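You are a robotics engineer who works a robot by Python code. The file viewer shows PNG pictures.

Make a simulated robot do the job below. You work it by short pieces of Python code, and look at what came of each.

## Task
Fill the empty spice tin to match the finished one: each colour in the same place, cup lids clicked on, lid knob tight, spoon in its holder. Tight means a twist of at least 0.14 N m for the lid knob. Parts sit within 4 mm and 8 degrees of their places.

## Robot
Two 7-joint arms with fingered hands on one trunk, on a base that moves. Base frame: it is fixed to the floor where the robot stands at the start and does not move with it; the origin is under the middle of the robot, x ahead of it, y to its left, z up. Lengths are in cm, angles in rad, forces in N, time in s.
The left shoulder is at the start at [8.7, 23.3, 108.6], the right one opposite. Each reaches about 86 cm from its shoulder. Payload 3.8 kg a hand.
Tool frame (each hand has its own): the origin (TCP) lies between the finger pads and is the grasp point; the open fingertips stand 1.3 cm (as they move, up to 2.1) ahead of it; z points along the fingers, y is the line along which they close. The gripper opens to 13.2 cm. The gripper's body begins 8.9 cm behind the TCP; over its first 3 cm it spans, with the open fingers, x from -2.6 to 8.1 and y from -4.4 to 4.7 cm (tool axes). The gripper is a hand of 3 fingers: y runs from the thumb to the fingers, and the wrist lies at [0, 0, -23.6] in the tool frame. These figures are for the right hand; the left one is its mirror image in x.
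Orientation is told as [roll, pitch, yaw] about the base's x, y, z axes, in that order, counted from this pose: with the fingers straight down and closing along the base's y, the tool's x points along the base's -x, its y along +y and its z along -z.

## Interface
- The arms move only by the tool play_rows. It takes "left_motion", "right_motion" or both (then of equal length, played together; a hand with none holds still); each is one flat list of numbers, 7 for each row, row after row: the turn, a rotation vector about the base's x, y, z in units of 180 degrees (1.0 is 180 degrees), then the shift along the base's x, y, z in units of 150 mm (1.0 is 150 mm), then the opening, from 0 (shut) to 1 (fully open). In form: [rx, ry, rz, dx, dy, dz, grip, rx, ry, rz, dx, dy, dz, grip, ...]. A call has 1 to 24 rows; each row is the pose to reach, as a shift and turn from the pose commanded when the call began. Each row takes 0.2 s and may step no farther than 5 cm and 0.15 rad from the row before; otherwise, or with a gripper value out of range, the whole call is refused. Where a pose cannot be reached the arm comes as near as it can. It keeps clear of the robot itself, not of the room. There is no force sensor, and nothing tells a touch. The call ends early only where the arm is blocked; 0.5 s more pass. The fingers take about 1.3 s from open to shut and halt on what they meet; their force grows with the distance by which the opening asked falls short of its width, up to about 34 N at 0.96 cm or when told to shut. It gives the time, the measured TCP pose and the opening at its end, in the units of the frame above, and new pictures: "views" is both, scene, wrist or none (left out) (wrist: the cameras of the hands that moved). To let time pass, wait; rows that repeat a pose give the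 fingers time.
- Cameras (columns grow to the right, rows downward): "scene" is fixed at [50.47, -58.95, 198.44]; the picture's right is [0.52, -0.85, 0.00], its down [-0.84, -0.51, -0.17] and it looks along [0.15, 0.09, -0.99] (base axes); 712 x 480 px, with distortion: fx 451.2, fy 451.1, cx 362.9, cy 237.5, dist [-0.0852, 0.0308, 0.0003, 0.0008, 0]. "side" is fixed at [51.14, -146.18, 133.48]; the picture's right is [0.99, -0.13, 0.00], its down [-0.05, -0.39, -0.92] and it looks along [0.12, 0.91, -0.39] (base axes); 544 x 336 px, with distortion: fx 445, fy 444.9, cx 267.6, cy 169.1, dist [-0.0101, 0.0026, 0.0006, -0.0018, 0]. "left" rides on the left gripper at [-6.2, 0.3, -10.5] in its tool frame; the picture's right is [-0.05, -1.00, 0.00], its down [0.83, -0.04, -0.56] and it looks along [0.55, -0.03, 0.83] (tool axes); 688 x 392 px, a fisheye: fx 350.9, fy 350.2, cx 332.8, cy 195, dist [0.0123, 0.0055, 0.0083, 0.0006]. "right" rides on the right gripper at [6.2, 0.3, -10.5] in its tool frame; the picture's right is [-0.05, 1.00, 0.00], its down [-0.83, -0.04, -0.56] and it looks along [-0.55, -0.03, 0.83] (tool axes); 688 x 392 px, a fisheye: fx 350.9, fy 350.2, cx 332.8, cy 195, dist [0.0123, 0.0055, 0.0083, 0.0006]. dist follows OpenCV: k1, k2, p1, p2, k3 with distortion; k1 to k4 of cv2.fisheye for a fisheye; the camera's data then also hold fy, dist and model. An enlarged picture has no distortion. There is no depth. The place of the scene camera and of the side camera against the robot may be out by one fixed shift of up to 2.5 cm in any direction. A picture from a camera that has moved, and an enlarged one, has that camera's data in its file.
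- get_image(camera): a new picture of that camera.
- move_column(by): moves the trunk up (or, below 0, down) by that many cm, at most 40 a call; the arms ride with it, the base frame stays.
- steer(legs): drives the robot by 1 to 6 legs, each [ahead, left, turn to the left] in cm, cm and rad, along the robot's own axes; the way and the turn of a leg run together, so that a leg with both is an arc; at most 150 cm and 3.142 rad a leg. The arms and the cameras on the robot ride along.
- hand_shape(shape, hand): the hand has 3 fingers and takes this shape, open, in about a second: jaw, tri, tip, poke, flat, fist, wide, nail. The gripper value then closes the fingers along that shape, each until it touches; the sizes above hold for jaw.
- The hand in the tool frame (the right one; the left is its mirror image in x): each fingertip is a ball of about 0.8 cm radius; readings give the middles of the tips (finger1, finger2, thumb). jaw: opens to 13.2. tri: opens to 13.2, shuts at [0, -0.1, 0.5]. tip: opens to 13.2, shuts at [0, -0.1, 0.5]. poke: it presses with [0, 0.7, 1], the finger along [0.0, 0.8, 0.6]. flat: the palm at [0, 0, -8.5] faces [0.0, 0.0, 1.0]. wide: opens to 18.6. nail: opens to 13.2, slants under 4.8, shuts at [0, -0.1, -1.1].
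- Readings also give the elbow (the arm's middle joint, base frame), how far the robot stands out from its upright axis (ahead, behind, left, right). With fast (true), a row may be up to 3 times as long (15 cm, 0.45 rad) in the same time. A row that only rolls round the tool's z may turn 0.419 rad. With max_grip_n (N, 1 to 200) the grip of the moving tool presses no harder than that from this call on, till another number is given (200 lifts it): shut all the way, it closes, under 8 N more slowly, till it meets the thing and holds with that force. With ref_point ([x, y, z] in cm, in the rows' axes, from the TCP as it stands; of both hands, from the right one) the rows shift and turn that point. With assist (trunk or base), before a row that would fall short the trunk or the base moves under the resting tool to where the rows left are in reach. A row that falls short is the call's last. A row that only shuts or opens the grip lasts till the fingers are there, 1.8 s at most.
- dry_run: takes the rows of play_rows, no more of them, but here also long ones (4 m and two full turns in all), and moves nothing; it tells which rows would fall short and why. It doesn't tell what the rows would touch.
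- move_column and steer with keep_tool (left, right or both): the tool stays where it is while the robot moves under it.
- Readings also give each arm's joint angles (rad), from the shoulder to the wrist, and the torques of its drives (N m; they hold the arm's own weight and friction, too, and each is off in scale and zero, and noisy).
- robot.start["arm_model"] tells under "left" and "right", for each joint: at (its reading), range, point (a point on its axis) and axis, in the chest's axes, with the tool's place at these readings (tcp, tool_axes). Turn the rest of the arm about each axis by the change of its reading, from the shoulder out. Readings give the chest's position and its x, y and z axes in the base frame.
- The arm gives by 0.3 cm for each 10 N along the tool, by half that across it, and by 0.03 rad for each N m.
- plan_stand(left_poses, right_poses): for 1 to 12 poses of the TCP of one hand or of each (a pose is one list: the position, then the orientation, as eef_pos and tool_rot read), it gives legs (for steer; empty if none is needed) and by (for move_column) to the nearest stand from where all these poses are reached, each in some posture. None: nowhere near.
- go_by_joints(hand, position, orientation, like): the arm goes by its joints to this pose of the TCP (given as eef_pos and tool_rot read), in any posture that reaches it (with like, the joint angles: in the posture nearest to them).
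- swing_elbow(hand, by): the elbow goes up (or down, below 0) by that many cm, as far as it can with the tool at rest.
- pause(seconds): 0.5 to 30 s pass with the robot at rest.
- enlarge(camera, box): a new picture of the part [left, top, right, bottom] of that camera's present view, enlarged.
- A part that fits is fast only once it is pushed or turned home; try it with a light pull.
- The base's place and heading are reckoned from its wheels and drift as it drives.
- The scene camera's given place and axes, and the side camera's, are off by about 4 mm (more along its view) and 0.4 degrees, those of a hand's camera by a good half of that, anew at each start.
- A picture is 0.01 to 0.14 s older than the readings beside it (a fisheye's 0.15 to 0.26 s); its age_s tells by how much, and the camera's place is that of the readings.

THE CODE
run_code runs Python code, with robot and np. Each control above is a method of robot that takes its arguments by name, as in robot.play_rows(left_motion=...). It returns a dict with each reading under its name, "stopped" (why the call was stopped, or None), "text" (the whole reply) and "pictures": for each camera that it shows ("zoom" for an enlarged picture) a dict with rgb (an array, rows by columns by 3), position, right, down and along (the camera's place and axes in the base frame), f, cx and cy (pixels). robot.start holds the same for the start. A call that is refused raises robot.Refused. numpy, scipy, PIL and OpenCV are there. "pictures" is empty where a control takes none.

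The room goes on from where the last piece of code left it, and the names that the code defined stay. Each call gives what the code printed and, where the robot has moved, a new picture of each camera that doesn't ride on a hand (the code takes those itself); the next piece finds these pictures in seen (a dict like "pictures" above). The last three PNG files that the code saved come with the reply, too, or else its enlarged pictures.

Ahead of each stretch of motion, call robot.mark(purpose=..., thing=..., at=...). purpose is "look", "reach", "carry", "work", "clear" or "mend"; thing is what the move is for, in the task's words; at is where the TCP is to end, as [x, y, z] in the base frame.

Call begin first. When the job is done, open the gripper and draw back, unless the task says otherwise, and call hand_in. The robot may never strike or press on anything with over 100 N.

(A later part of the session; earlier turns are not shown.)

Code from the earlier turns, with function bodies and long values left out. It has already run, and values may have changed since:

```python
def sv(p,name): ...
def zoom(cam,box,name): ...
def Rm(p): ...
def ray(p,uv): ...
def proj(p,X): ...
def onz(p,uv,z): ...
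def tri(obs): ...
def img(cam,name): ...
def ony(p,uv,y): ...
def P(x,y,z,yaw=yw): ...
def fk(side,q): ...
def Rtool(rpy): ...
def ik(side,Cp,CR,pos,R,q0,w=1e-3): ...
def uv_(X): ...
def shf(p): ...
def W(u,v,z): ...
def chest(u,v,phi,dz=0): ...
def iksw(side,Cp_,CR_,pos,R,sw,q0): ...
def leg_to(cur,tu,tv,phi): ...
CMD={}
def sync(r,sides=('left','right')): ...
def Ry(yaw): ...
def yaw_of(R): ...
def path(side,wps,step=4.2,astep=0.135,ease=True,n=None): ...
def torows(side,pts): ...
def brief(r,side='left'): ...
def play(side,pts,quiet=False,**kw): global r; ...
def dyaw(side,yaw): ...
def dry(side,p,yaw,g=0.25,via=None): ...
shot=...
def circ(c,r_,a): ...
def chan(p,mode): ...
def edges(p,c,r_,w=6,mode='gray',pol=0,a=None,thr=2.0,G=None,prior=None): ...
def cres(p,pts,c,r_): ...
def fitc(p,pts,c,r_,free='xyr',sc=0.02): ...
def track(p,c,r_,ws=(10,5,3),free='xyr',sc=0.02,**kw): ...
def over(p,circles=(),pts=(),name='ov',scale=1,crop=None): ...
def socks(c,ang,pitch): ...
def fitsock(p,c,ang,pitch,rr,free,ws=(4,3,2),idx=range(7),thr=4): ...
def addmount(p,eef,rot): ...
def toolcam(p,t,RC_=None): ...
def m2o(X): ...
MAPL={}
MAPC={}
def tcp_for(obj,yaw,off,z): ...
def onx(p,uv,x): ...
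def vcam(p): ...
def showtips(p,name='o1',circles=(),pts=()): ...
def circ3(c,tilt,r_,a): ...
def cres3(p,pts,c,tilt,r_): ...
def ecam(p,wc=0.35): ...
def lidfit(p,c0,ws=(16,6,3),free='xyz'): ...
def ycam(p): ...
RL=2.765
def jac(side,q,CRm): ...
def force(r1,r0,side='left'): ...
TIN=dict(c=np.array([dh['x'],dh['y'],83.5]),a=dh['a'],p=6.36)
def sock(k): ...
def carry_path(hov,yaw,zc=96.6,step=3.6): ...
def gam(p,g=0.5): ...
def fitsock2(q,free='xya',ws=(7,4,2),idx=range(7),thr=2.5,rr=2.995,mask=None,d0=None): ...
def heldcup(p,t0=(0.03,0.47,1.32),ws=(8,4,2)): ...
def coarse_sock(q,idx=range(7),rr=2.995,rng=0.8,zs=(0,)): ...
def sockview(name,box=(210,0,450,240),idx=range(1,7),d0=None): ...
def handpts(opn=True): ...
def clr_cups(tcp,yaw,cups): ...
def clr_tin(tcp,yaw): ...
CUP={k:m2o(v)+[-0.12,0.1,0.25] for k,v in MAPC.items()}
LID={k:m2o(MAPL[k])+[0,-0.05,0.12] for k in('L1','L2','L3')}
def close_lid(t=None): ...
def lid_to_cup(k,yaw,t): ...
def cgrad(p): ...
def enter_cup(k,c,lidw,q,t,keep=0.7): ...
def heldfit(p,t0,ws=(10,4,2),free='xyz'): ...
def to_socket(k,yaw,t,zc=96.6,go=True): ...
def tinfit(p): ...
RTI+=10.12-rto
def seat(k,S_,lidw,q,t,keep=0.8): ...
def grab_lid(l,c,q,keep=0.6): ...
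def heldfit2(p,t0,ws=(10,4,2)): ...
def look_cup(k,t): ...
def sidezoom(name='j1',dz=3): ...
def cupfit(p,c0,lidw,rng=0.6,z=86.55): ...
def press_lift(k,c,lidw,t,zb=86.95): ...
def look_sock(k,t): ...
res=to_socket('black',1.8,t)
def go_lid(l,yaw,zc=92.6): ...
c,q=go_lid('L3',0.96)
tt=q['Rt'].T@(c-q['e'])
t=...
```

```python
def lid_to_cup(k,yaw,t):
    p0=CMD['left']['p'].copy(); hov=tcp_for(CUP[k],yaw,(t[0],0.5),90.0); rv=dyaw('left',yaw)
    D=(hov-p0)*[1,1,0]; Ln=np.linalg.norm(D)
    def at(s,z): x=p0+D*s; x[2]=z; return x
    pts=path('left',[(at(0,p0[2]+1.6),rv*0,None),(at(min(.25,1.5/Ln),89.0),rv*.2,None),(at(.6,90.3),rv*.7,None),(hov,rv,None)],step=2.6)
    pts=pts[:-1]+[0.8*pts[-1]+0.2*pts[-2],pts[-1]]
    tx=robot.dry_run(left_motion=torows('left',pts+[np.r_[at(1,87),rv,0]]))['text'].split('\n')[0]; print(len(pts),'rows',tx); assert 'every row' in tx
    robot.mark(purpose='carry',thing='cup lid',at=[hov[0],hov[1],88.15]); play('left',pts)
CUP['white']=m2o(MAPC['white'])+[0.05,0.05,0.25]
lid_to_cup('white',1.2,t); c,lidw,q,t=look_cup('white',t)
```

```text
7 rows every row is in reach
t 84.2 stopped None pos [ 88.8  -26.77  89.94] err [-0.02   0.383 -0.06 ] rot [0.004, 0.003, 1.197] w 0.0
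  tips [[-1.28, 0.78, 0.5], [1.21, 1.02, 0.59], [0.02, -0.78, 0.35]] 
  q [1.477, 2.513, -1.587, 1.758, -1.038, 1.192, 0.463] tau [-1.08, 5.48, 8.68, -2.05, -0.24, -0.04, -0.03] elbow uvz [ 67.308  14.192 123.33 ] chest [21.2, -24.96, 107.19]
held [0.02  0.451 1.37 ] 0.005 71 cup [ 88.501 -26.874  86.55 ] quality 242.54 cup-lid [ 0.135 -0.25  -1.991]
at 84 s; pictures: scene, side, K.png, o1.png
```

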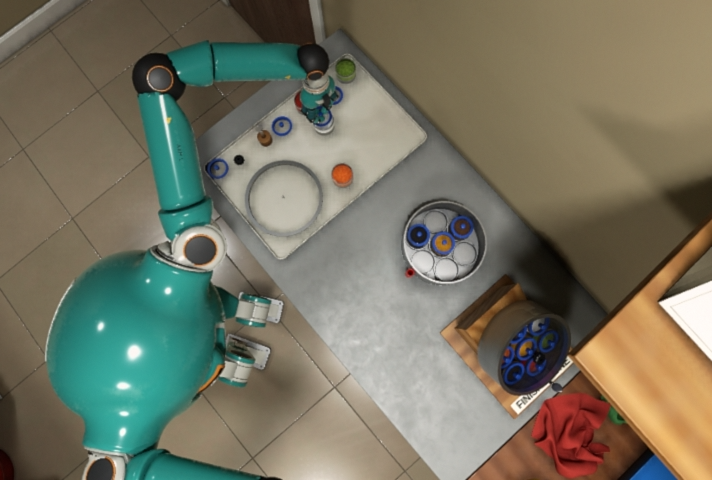

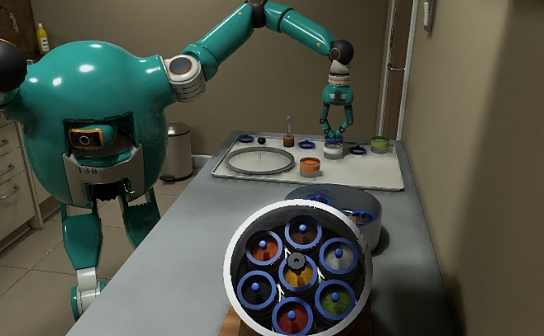

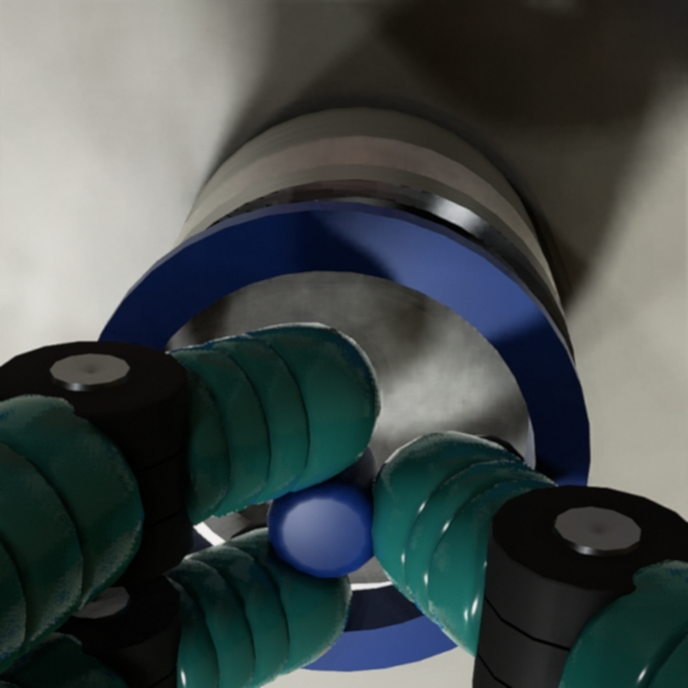

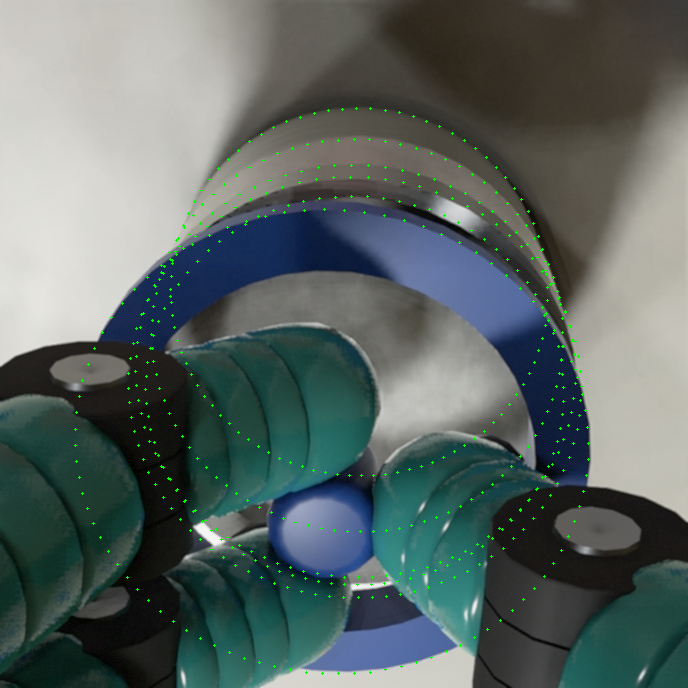

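```python
MEANERR=np.array([-0.01,0.09,0])
def enter_cup(k,c,lidw,q,t,keep=0.3):
    p0=CMD['left']['p'].copy(); err=(q['e']-p0)*[1,1,0]; dxy=(c-lidw)*[1,1,0]+(1-keep)*(err-MEANERR); dz=88.45-p0[2]
    robot.mark(purpose='carry',thing='cup lid',at=(p0+dxy+[0,0,dz]).tolist())
    play('left',[np.r_[p0+dxy*a_+[0,0,dz*b_],0,0,0,0] for a_,b_ in((.9,.25),(1,.6),(1,.87),(1,1))])
    CUP[k]=c; return look_cup(k,t)
c,lidw,q,t=enter_cup('white',c,lidw,q,t); sidezoom()
```

```text
t 85.4 stopped None pos [ 88.92 -27.1   88.71] err [-0.028  0.097  0.26 ] rot [-0.001, -0.002, 1.199] w 0.0
  tips [[-1.28, 0.78, 0.5], [1.21, 1.02, 0.59], [0.02, -0.78, 0.35]] 
  q [1.47, 2.491, -1.613, 1.763, -1.047, 1.15, 0.473] tau [-2.16, 4.72, 7.49, -0.74, -0.2, -0.13, 0.01] elbow uvz [ 67.75   13.811 122.96 ] chest [21.16, -24.97, 107.19]
held [0.015 0.465 1.37 ] 0.008 52 cup [ 88.437 -26.942  86.55 ] quality 184.53 cup-lid [-0.077 -0.034 -0.74 ]
at 85 s; pictures: scene, side, K.png, o1.png, j1.png
```

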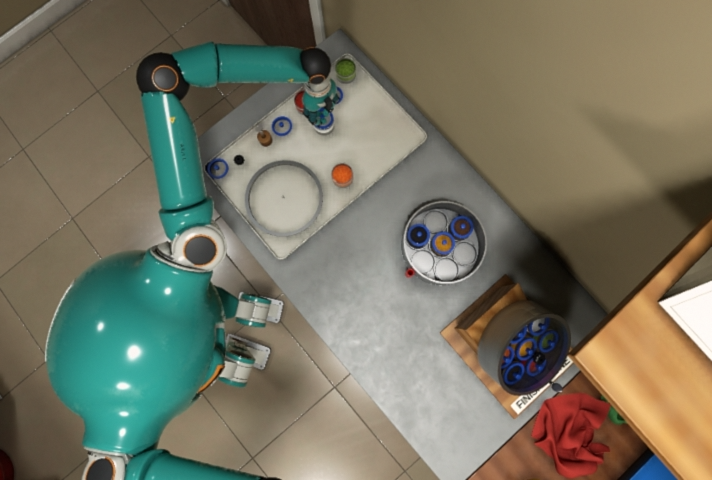

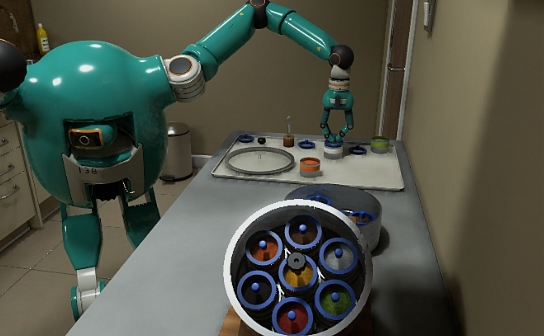

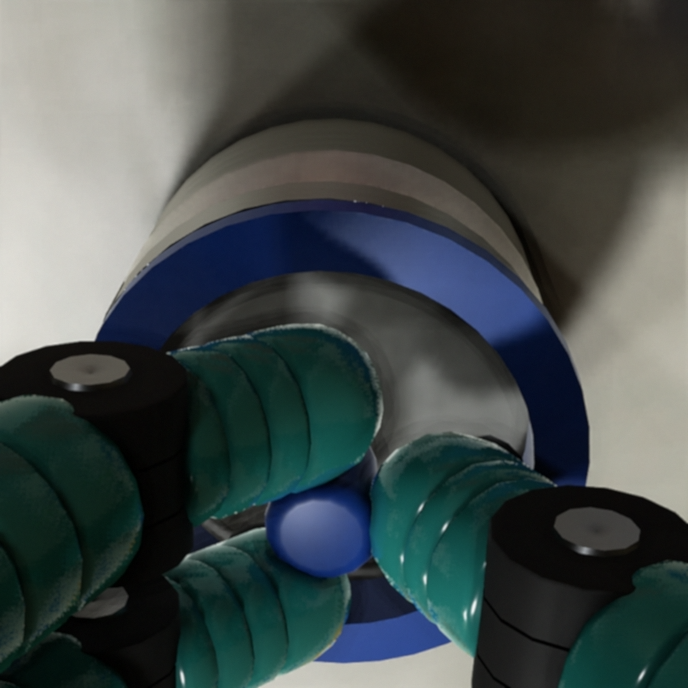

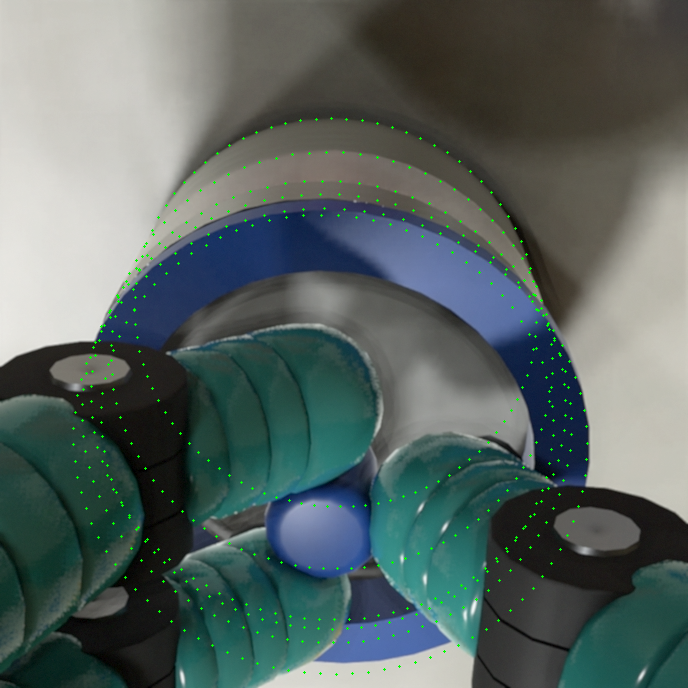

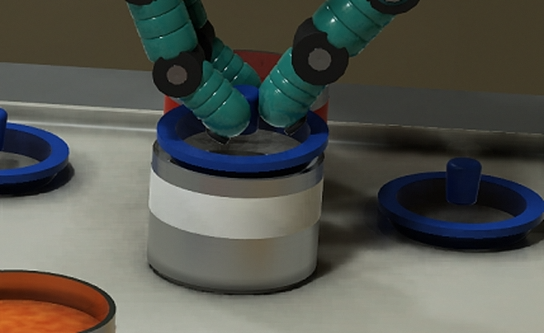

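```python
def ease(k,dxy,t):
    p0=CMD['left']['p'].copy(); dxy=np.array(dxy,float); dz=88.38-p0[2]
    robot.mark(purpose='carry',thing='cup lid',at=(p0+dxy).tolist())
    play('left',[np.r_[p0+dxy*.7+[0,0,.25],0,0,0,0],np.r_[p0+dxy+[0,0,.15],0,0,0,0],np.r_[p0+dxy+[0,0,dz],0,0,0,0]])
    res=look_cup(k,t); sidezoom(); return res
c,lidw,q,t=ease('white',[-0.14,-0.07,0],t)
```

```text
t 86.3 stopped None pos [ 88.67 -27.03  88.41] err [-0.138  0.237  0.03 ] rot [0.001, 0.0, 1.199] w 0.0
  tips [[-1.3, 0.75, 0.47], [1.21, 1.02, 0.59], [0.02, -0.78, 0.35]] 
  q [1.47, 2.492, -1.618, 1.77, -1.045, 1.143, 0.471] tau [-1.19, 5.18, 8.18, -1.68, -0.18, 0.0, 0.07] elbow uvz [ 67.75   13.875 123.02 ] chest [21.19, -24.97, 107.19]
held [0.019 0.487 1.37 ] 0.005 54 cup [ 88.273 -26.834  86.55 ] quality 199.6 cup-lid [ 0.042  0.018 -0.439]
at 86 s; pictures: scene, side, K.png, o1.png, j1.png
```

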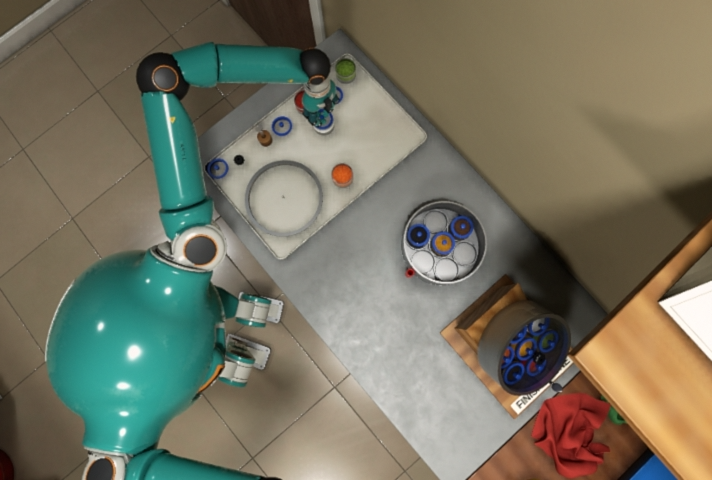

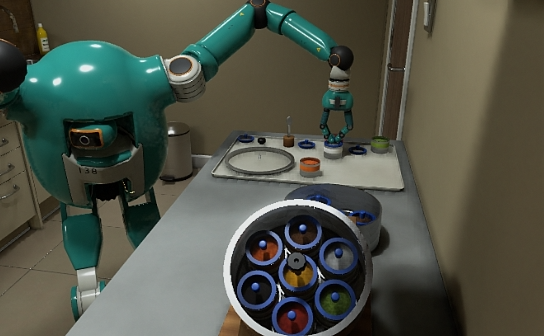

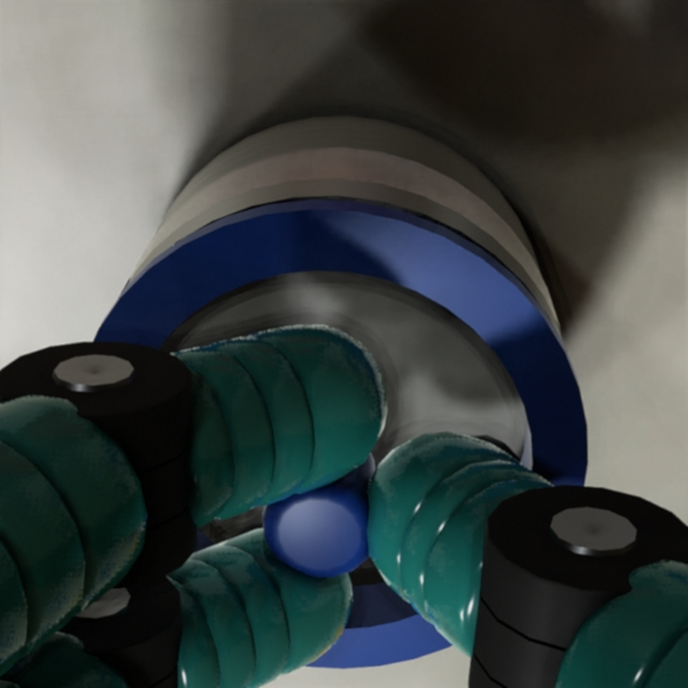

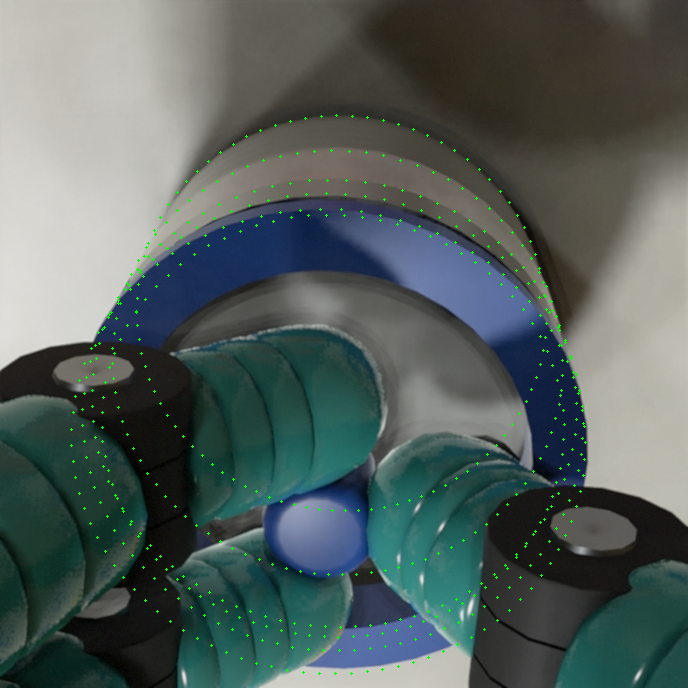

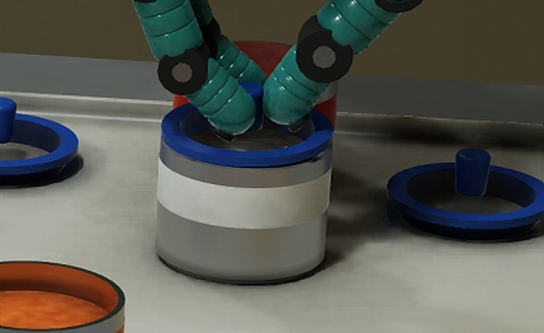

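```python
t=press_lift('white',c,lidw,t)
```

```text
t 88.4 stopped None pos [ 88.72 -27.33  89.27] err [-0.109 -0.071 -0.03 ] rot [0.004, 0.0, 1.198] w 0.0
  tips [[-1.3, 0.75, 0.47], [1.21, 1.02, 0.59], [0.02, -0.66, 0.39]] 
  q [1.478, 2.496, -1.597, 1.765, -1.051, 1.173, 0.478] tau [-1.7, 5.61, 9.14, -1.96, -0.11, -0.01, 0.04] elbow uvz [ 67.446  13.837 123.11 ] chest [21.2, -24.92, 107.49]
held [0.024 0.565 1.37 ] 0.005 66
at 88 s; pictures: scene, side, P.png, j1.png
```

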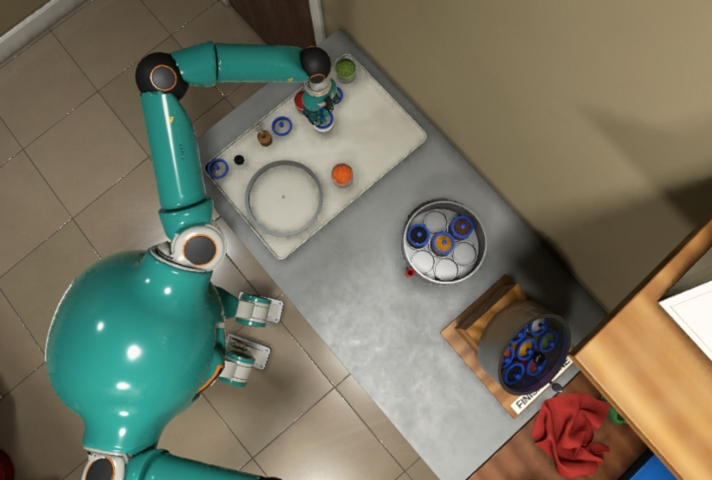

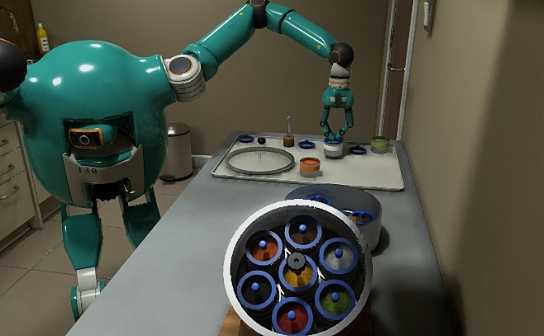

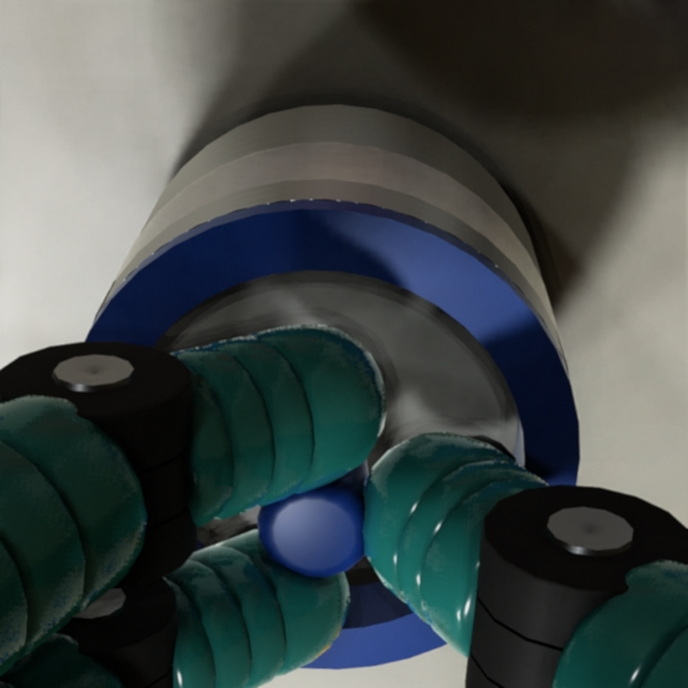

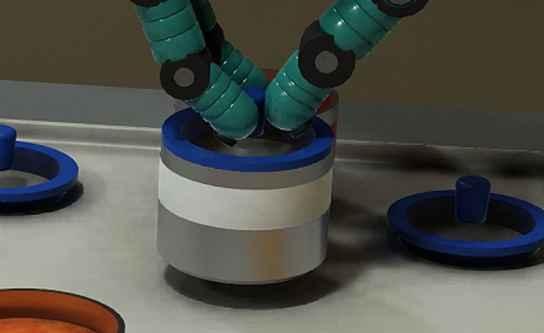

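```python
TIN['c'][:2]=[74.07,-69.8]
res=to_socket('white',1.66,t)
```

```text
21 rows every row is in reach
t 93.0 stopped None pos [ 75.67 -75.95  89.96] err [-0.043  0.043 -0.04 ] rot [0.001, 0.004, 1.661] w 0.0
  tips [[-1.18, 0.58, 0.54], [1.3, 0.93, 0.54], [0.02, -0.66, 0.39]] 
  q [1.808, 1.033, -0.911, 0.705, -1.801, 1.761, 1.487] tau [18.71, 4.44, 6.92, 2.4, -0.21, -0.08, 0.09] elbow uvz [ 79.564 -23.727 108.6  ] chest [21.2, -24.91, 107.53]
tin by rim [ 74.052 -69.827  89.495] 73
held [0.018 0.53  1.37 ] 67 sock-lid [ 0.031 -0.089 -4.85 ]
at 93 s; pictures: scene, side, S1.png, o2.png, o1.png
```

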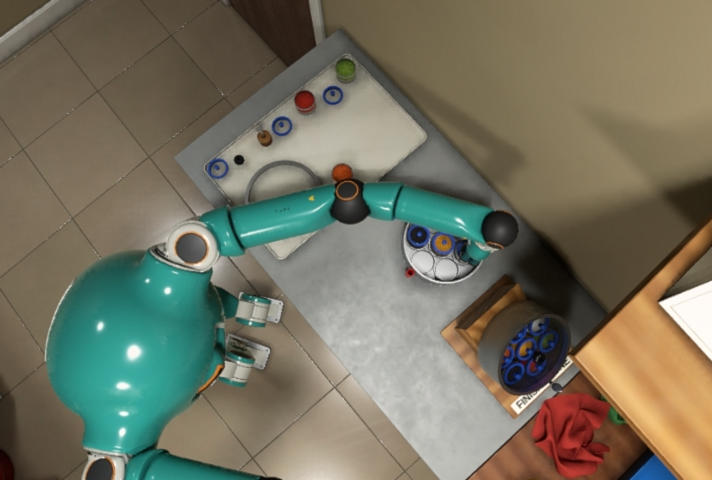

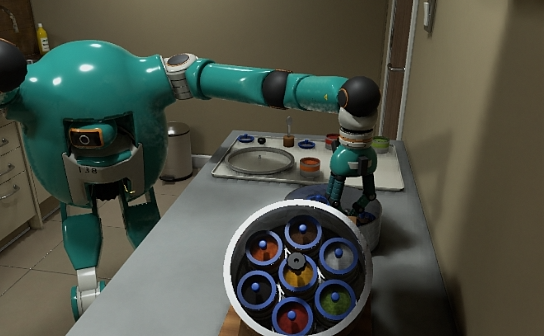

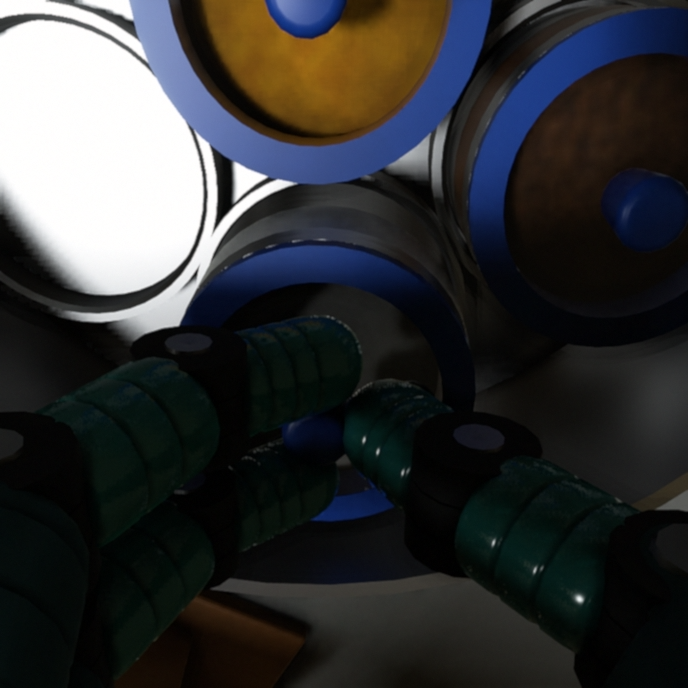

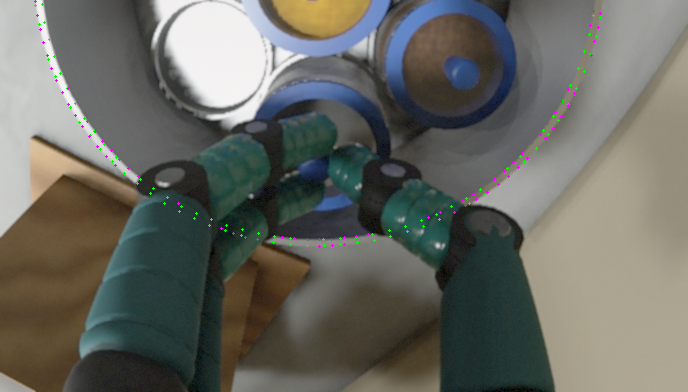

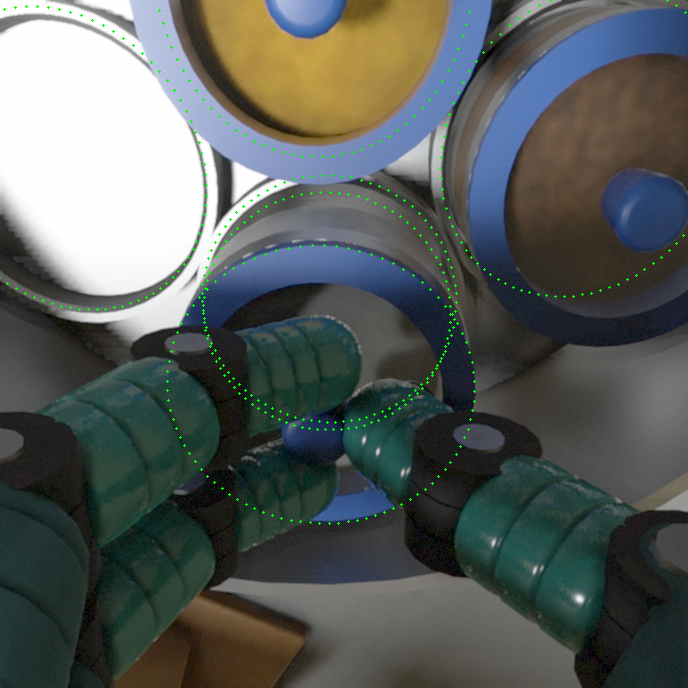

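```python
S_,lidw,q1,t=res
ok=seat('white',S_+[0,-0.13,0],lidw,q1,t)
```

```text
t 94.4 stopped None pos [ 75.56 -76.02  88.37] err [-0.167  0.181  0.52 ] rot [-0.001, 0.007, 1.662] w 0.0
  tips [[-1.18, 0.58, 0.54], [1.13, 0.93, 0.48], [0.02, -0.66, 0.39]] 
  q [1.78, 1.025, -0.911, 0.702, -1.801, 1.726, 1.485] tau [12.36, 2.54, 5.67, 1.79, 0.21, -0.4, 0.03] elbow uvz [ 79.144 -23.73  107.86 ] chest [21.13, -24.82, 107.38]
F [ 1.08   1.488 11.226]
t 95.8 stopped None pos [ 75.63 -76.07  88.39] err [-0.097  0.131  0.12 ] rot [0.0, 0.001, 1.659] w 1.72
  tips [[-1.22, 1.4, 0.41], [1.18, 1.34, 0.44], [-0.02, -1.51, 0.29]] 
  q [1.784, 1.021, -0.915, 0.698, -1.801, 1.73, 1.485] tau [16.63, 4.86, 7.06, 2.32, -0.24, -0.26, 0.14] elbow uvz [ 79.364 -24.015 107.86 ] chest [21.16, -24.96, 107.38]
tin [ 74.078 -69.779  89.518] lid [-0.104  0.441  1.136] lid-sock [0.035 0.037 3.452]
at 96 s; pictures: scene, side, S0.png, S1.png, o1.png
```

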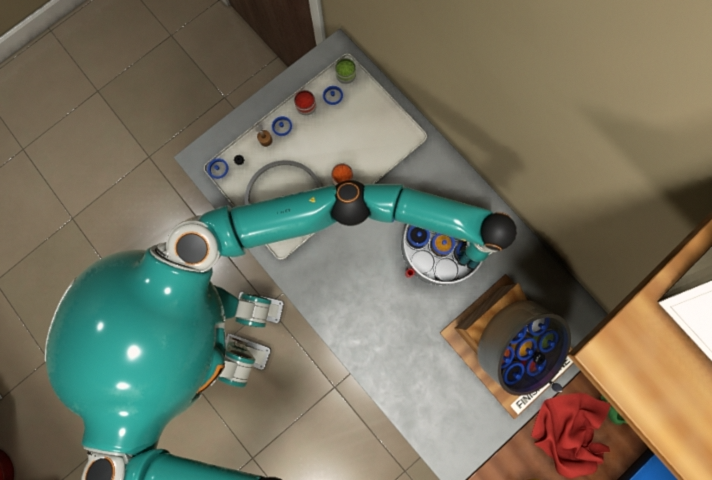

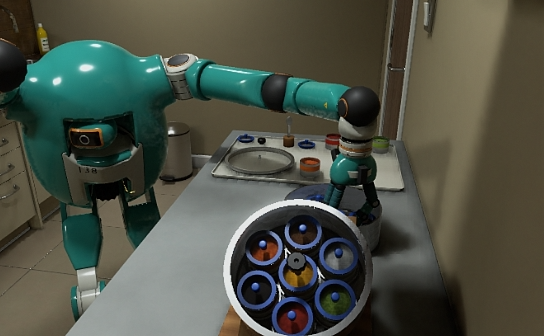

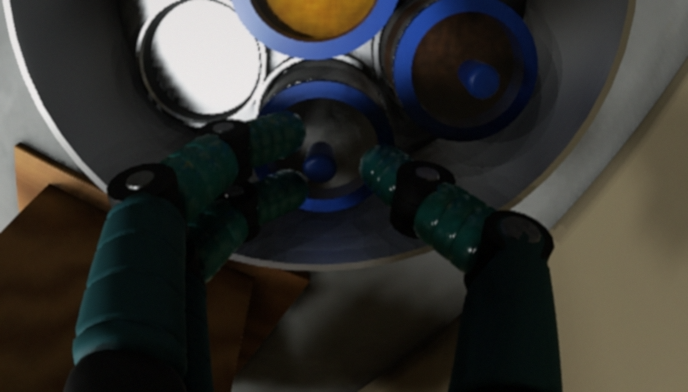

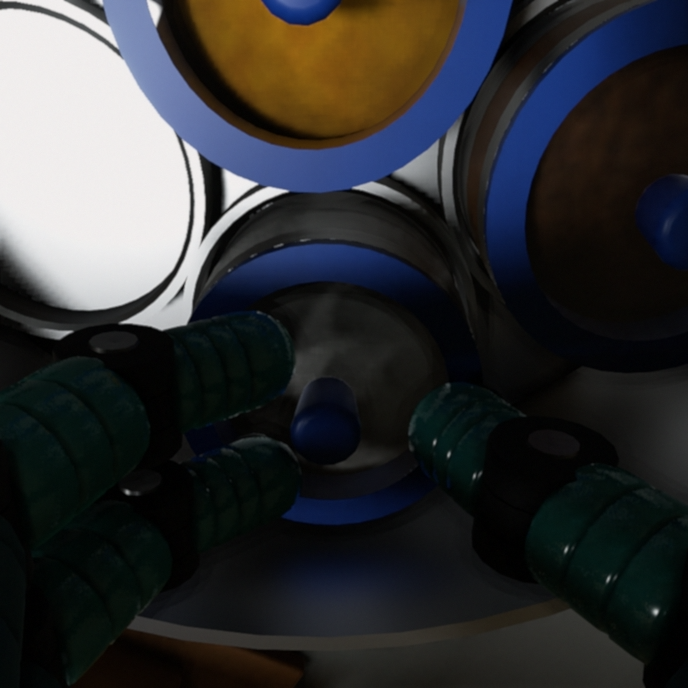

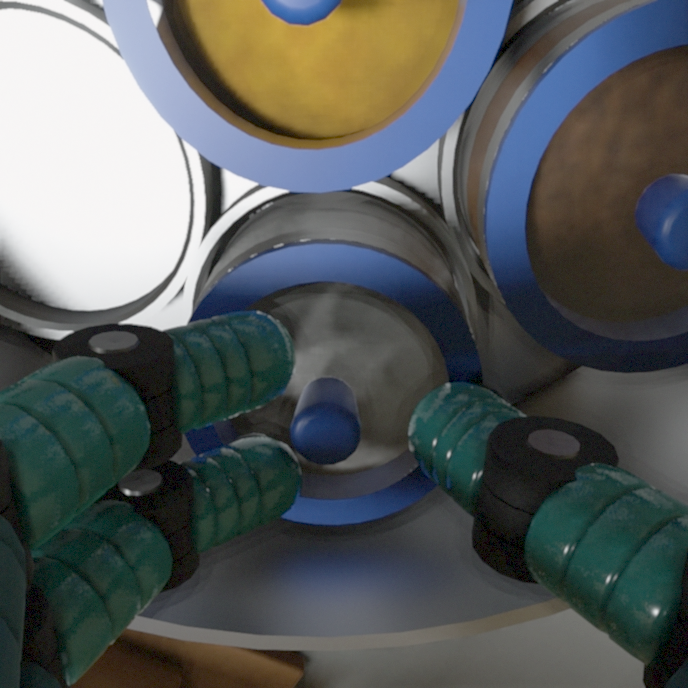

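```python
CUP['green']=m2o(MAPC['green'])+[0.15,0.0,0.25]; CUP['red']=m2o(MAPC['red'])+[0.15,0.15,0.25]; LID['L2']=m2o(MAPL['L2'])+[0.15,0.05,0.12]
print([(y,round(float(clr_cups(tcp_for(LID['L2'],np.radians(y),(0,.3),84.8),np.radians(y),[CUP[k] for k in('red','green')])),1)) for y in range(-15,70,10)])
t=None
c,q=go_lid('L2',0.72)
tt=q['Rt'].T@(c-q['e'])
if np.hypot(tt[0],tt[1]-.33)<0.7 and abs(c[2]-83.4)<.3: t=grab_lid('L2',c,q)
```

```text
[(-15, 2.1), (-5, 1.6), (5, 1.2), (15, 0.9), (25, 0.7), (35, 0.8), (45, 1.0), (55, 0.9), (65, 0.3)]
18 rows every row is in reach
t 99.9 stopped None pos [ 97.34 -24.76  86.8 ] err [0.052 0.191 0.1  ] rot [0.0, 0.004, 0.726] w 1.57
  tips [[-1.17, 1.55, 0.48], [1.21, 1.56, 0.56], [0.07, -1.7, 0.38]] 
  q [1.272, 2.293, -1.672, 1.344, -0.775, 1.107, -0.354] tau [-0.62, 10.05, 7.15, -2.18, -0.16, -0.15, 0.01] elbow uvz [ 72.696   9.812 121.72 ] chest [21.1, -24.99, 107.36]
lid [ 97.113 -24.757  83.431] 0.007 80 tool [0.213 0.187 3.348]
t 101.1 stopped None pos [ 97.13 -25.12  84.82] err [-0.132  0.007  0.128] rot [0.001, 0.001, 0.719] w 1.57
  tips [[-1.17, 1.55, 0.48], [1.21, 1.56, 0.56], [0.07, -1.7, 0.38]] 
  q [1.267, 2.265, -1.702, 1.36, -0.766, 1.054, -0.353] tau [-0.66, 9.12, 6.4, -1.96, -0.21, -0.04, 0.06] elbow uvz [ 73.381   9.554 121.31 ] chest [21.09, -24.98, 107.36]
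lid tool [-0.087  0.322  1.428] 0.006 80
t 102.2 stopped None pos [ 97.13 -25.11  84.83] err [-0.132  0.017  0.138] rot [0.001, 0.001, 0.719] w 0.02
  tips [[-1.26, 1.11, 0.57], [1.27, 0.75, 0.51], [-0.05, -0.91, 0.45]] 
  q [1.267, 2.265, -1.7, 1.36, -0.766, 1.054, -0.353] tau [0.25, 8.95, 6.56, -2.26, -0.12, -0.11, 0.05] elbow uvz [ 73.381   9.554 121.31 ] chest [21.1, -24.98, 107.36]
held [-0.15   0.384  1.39 ] 0.008 72
at 102 s; pictures: scene, side, H.png, H2.png, H3.png
```

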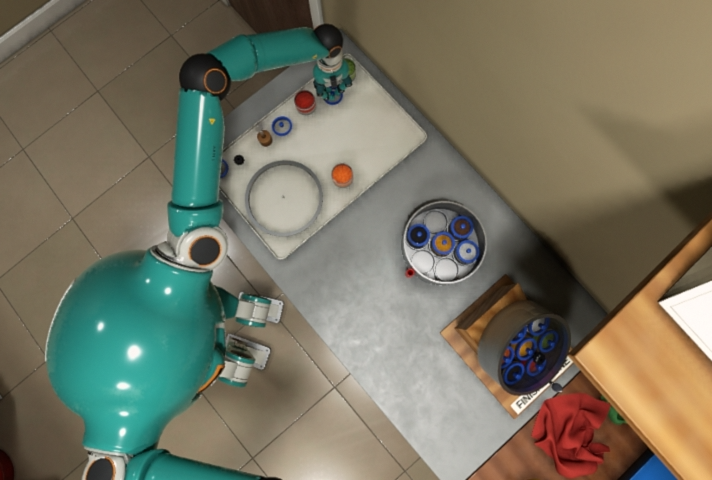

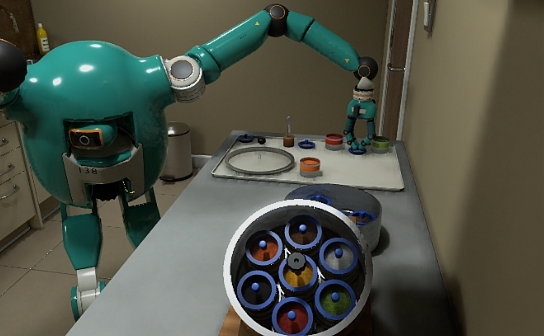

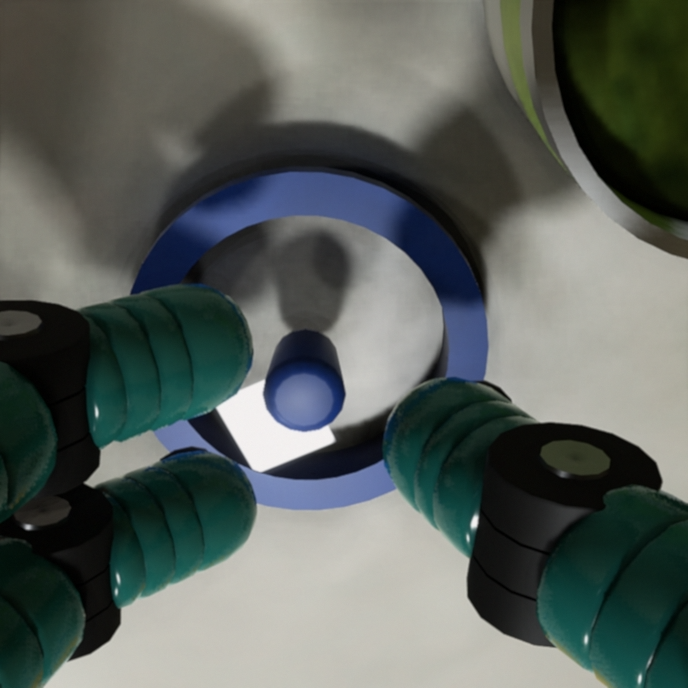

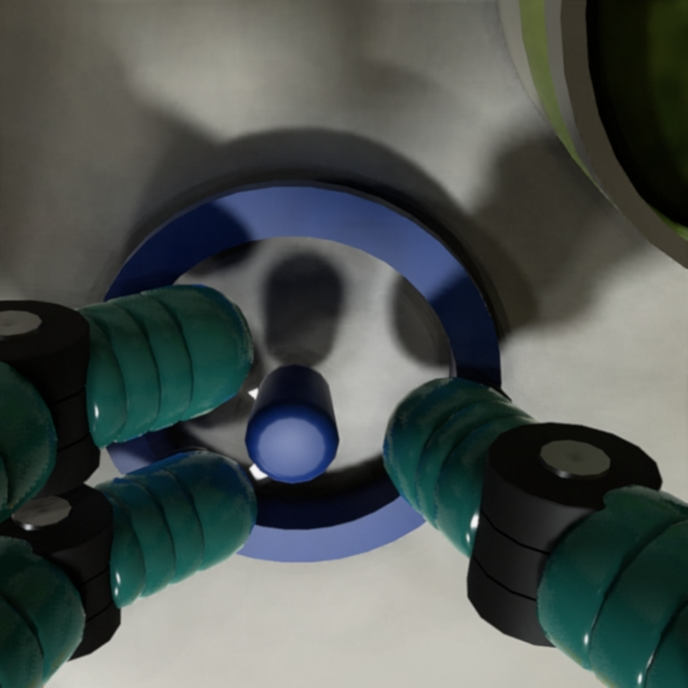

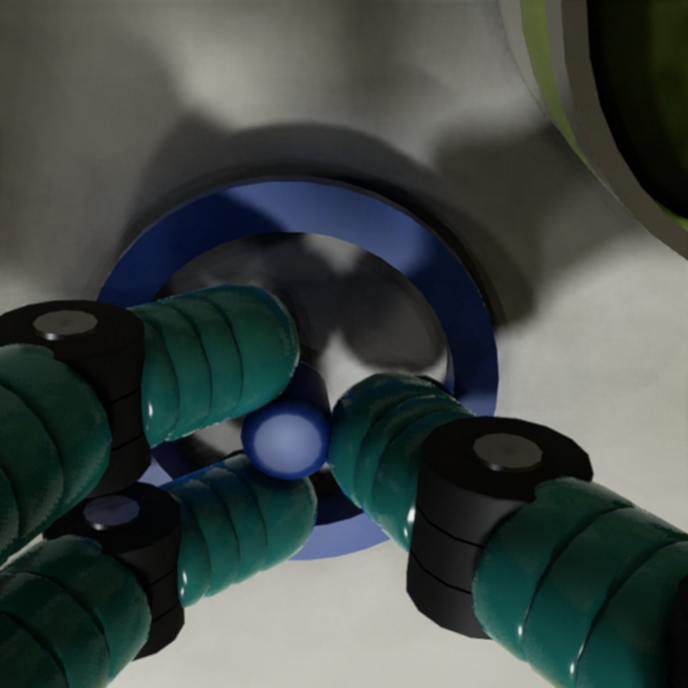

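```python
lid_to_cup('green',0.85,np.array([-0.05,0.5,1.37])); c,lidw,q,t=look_cup('green',np.array([-0.05,0.5,1.37])); sidezoom()
```

```text
7 rows every row is in reach
t 104.0 stopped None pos [104.68 -24.77  89.94] err [-0.09   0.183 -0.06 ] rot [-0.001, 0.0, 0.849] w 0.0
  tips [[-1.22, 0.91, 0.51], [1.19, 0.56, 0.36], [-0.03, -0.83, 0.43]] 
  q [1.239, 2.056, -1.632, 0.77, -0.682, 1.372, -0.45] tau [1.17, 10.8, 5.98, -3.27, -0.24, -0.09, 0.14] elbow uvz [ 77.652   6.164 117.35 ] chest [21.1, -24.98, 107.36]
held [-0.122  0.473  1.37 ] 0.007 69 cup [104.748 -24.626  86.55 ] quality 259.32 cup-lid [ 0.318 -0.273 -2.029]
at 104 s; pictures: scene, side, K.png, o1.png, j1.png
```

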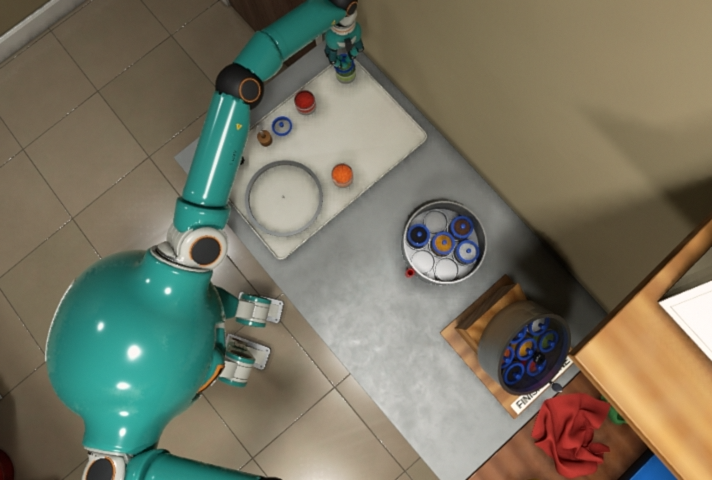

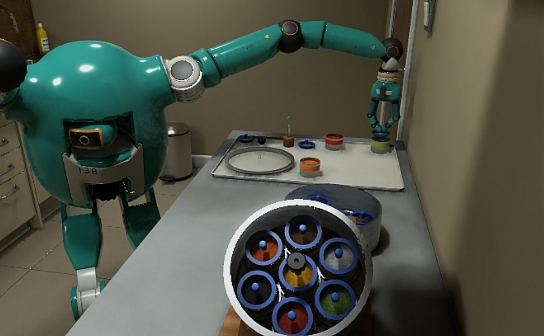

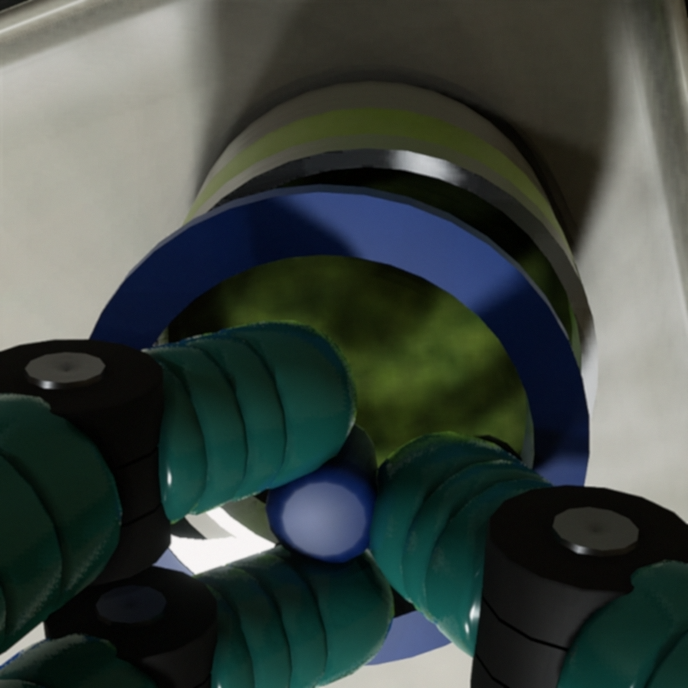

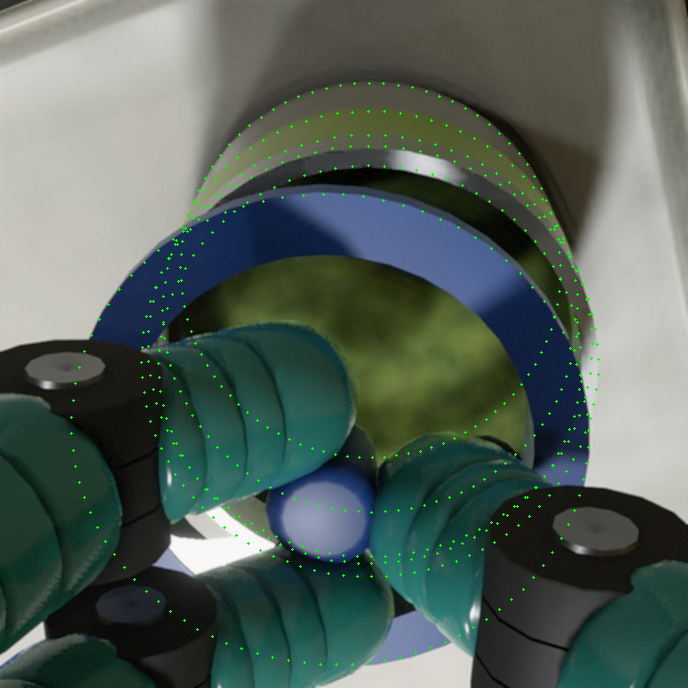

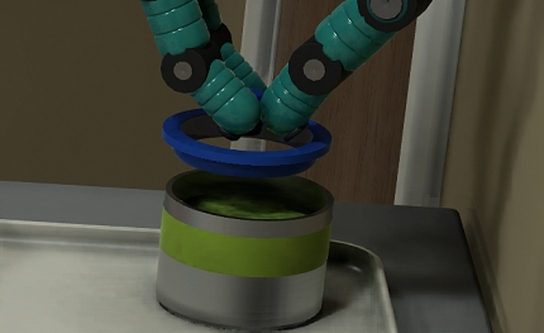

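```python
c,lidw,q,t=enter_cup('green',c+[-0.12,-0.02,0],lidw,q,t); sidezoom()
```

```text
t 105.2 stopped None pos [104.79 -25.21  88.45] err [-0.138 -0.039  0.   ] rot [-0.001, -0.002, 0.849] w 0.0
  tips [[-1.15, 1.04, 0.46], [1.21, 0.5, 0.51], [-0.03, -0.83, 0.43]] 
  q [1.229, 2.03, -1.66, 0.768, -0.651, 1.339, -0.457] tau [1.73, 11.79, 5.28, -3.15, -0.15, -0.17, -0.02] elbow uvz [ 78.157   5.752 116.67 ] chest [21.1, -24.98, 107.36]
held [-0.117  0.472  1.37 ] 0.005 77 cup [104.548 -24.754  86.55 ] quality 146.18 cup-lid [ 0.012  0.034 -0.518]
at 105 s; pictures: scene, side, K.png, o1.png, j1.png
```

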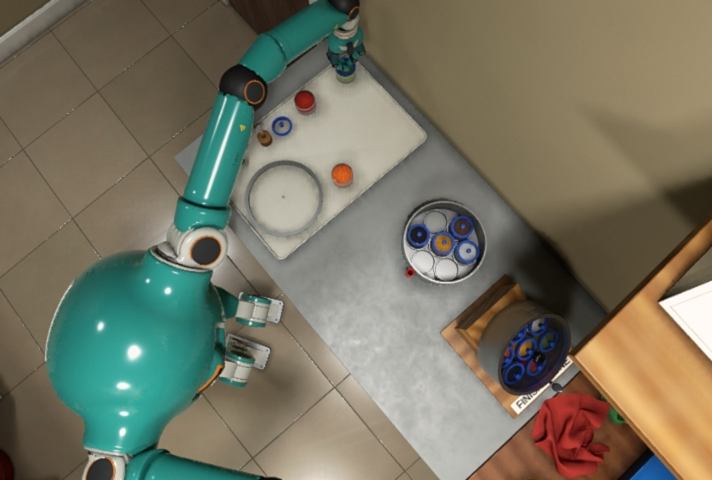

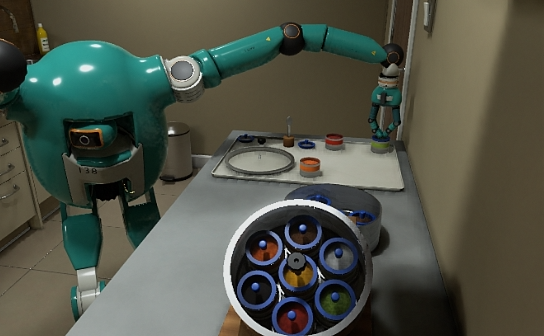

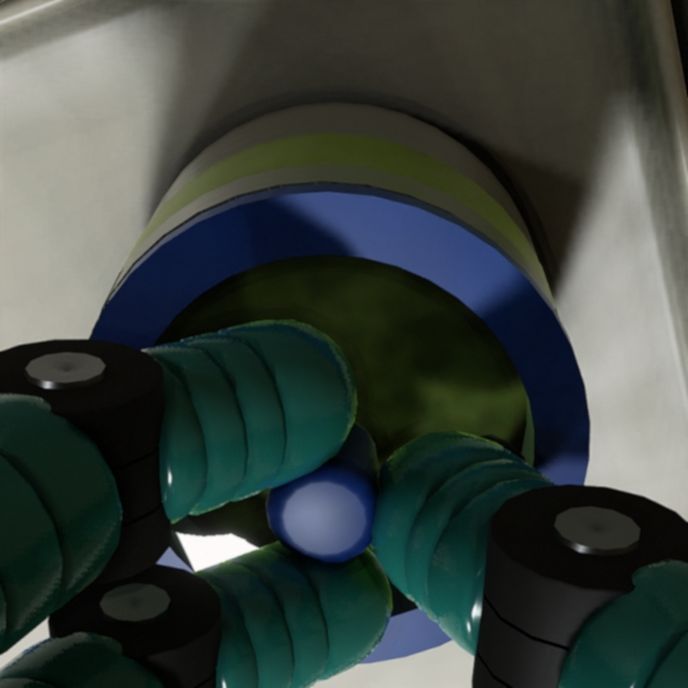

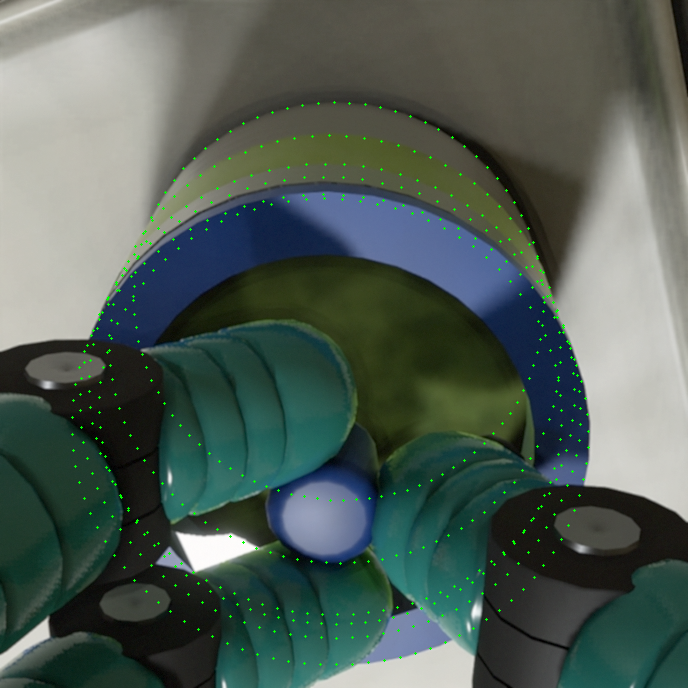

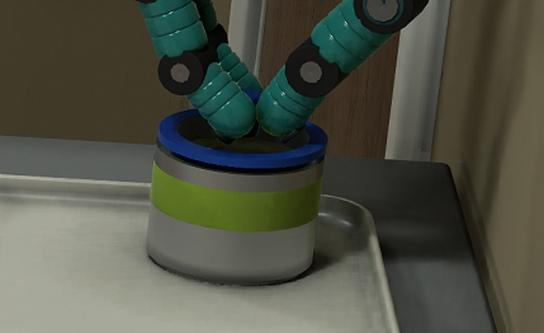

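```python
t=press_lift('green',c,lidw,t)
```

```text
t 107.3 stopped None pos [104.95 -24.99  89.37] err [0.016 0.164 0.07 ] rot [-0.002, -0.002, 0.849] w 0.0
  tips [[-1.3, 0.96, 0.57], [1.21, 0.5, 0.51], [-0.03, -0.83, 0.43]] 
  q [1.22, 2.039, -1.63, 0.757, -0.667, 1.361, -0.456] tau [2.79, 12.16, 5.8, -3.28, -0.07, -0.03, 0.05] elbow uvz [ 77.692   5.946 116.65 ] chest [21.1, -24.98, 107.35]
held [-0.094  0.492  1.37 ] 0.005 72
at 107 s; pictures: scene, side, P.png, j1.png
```

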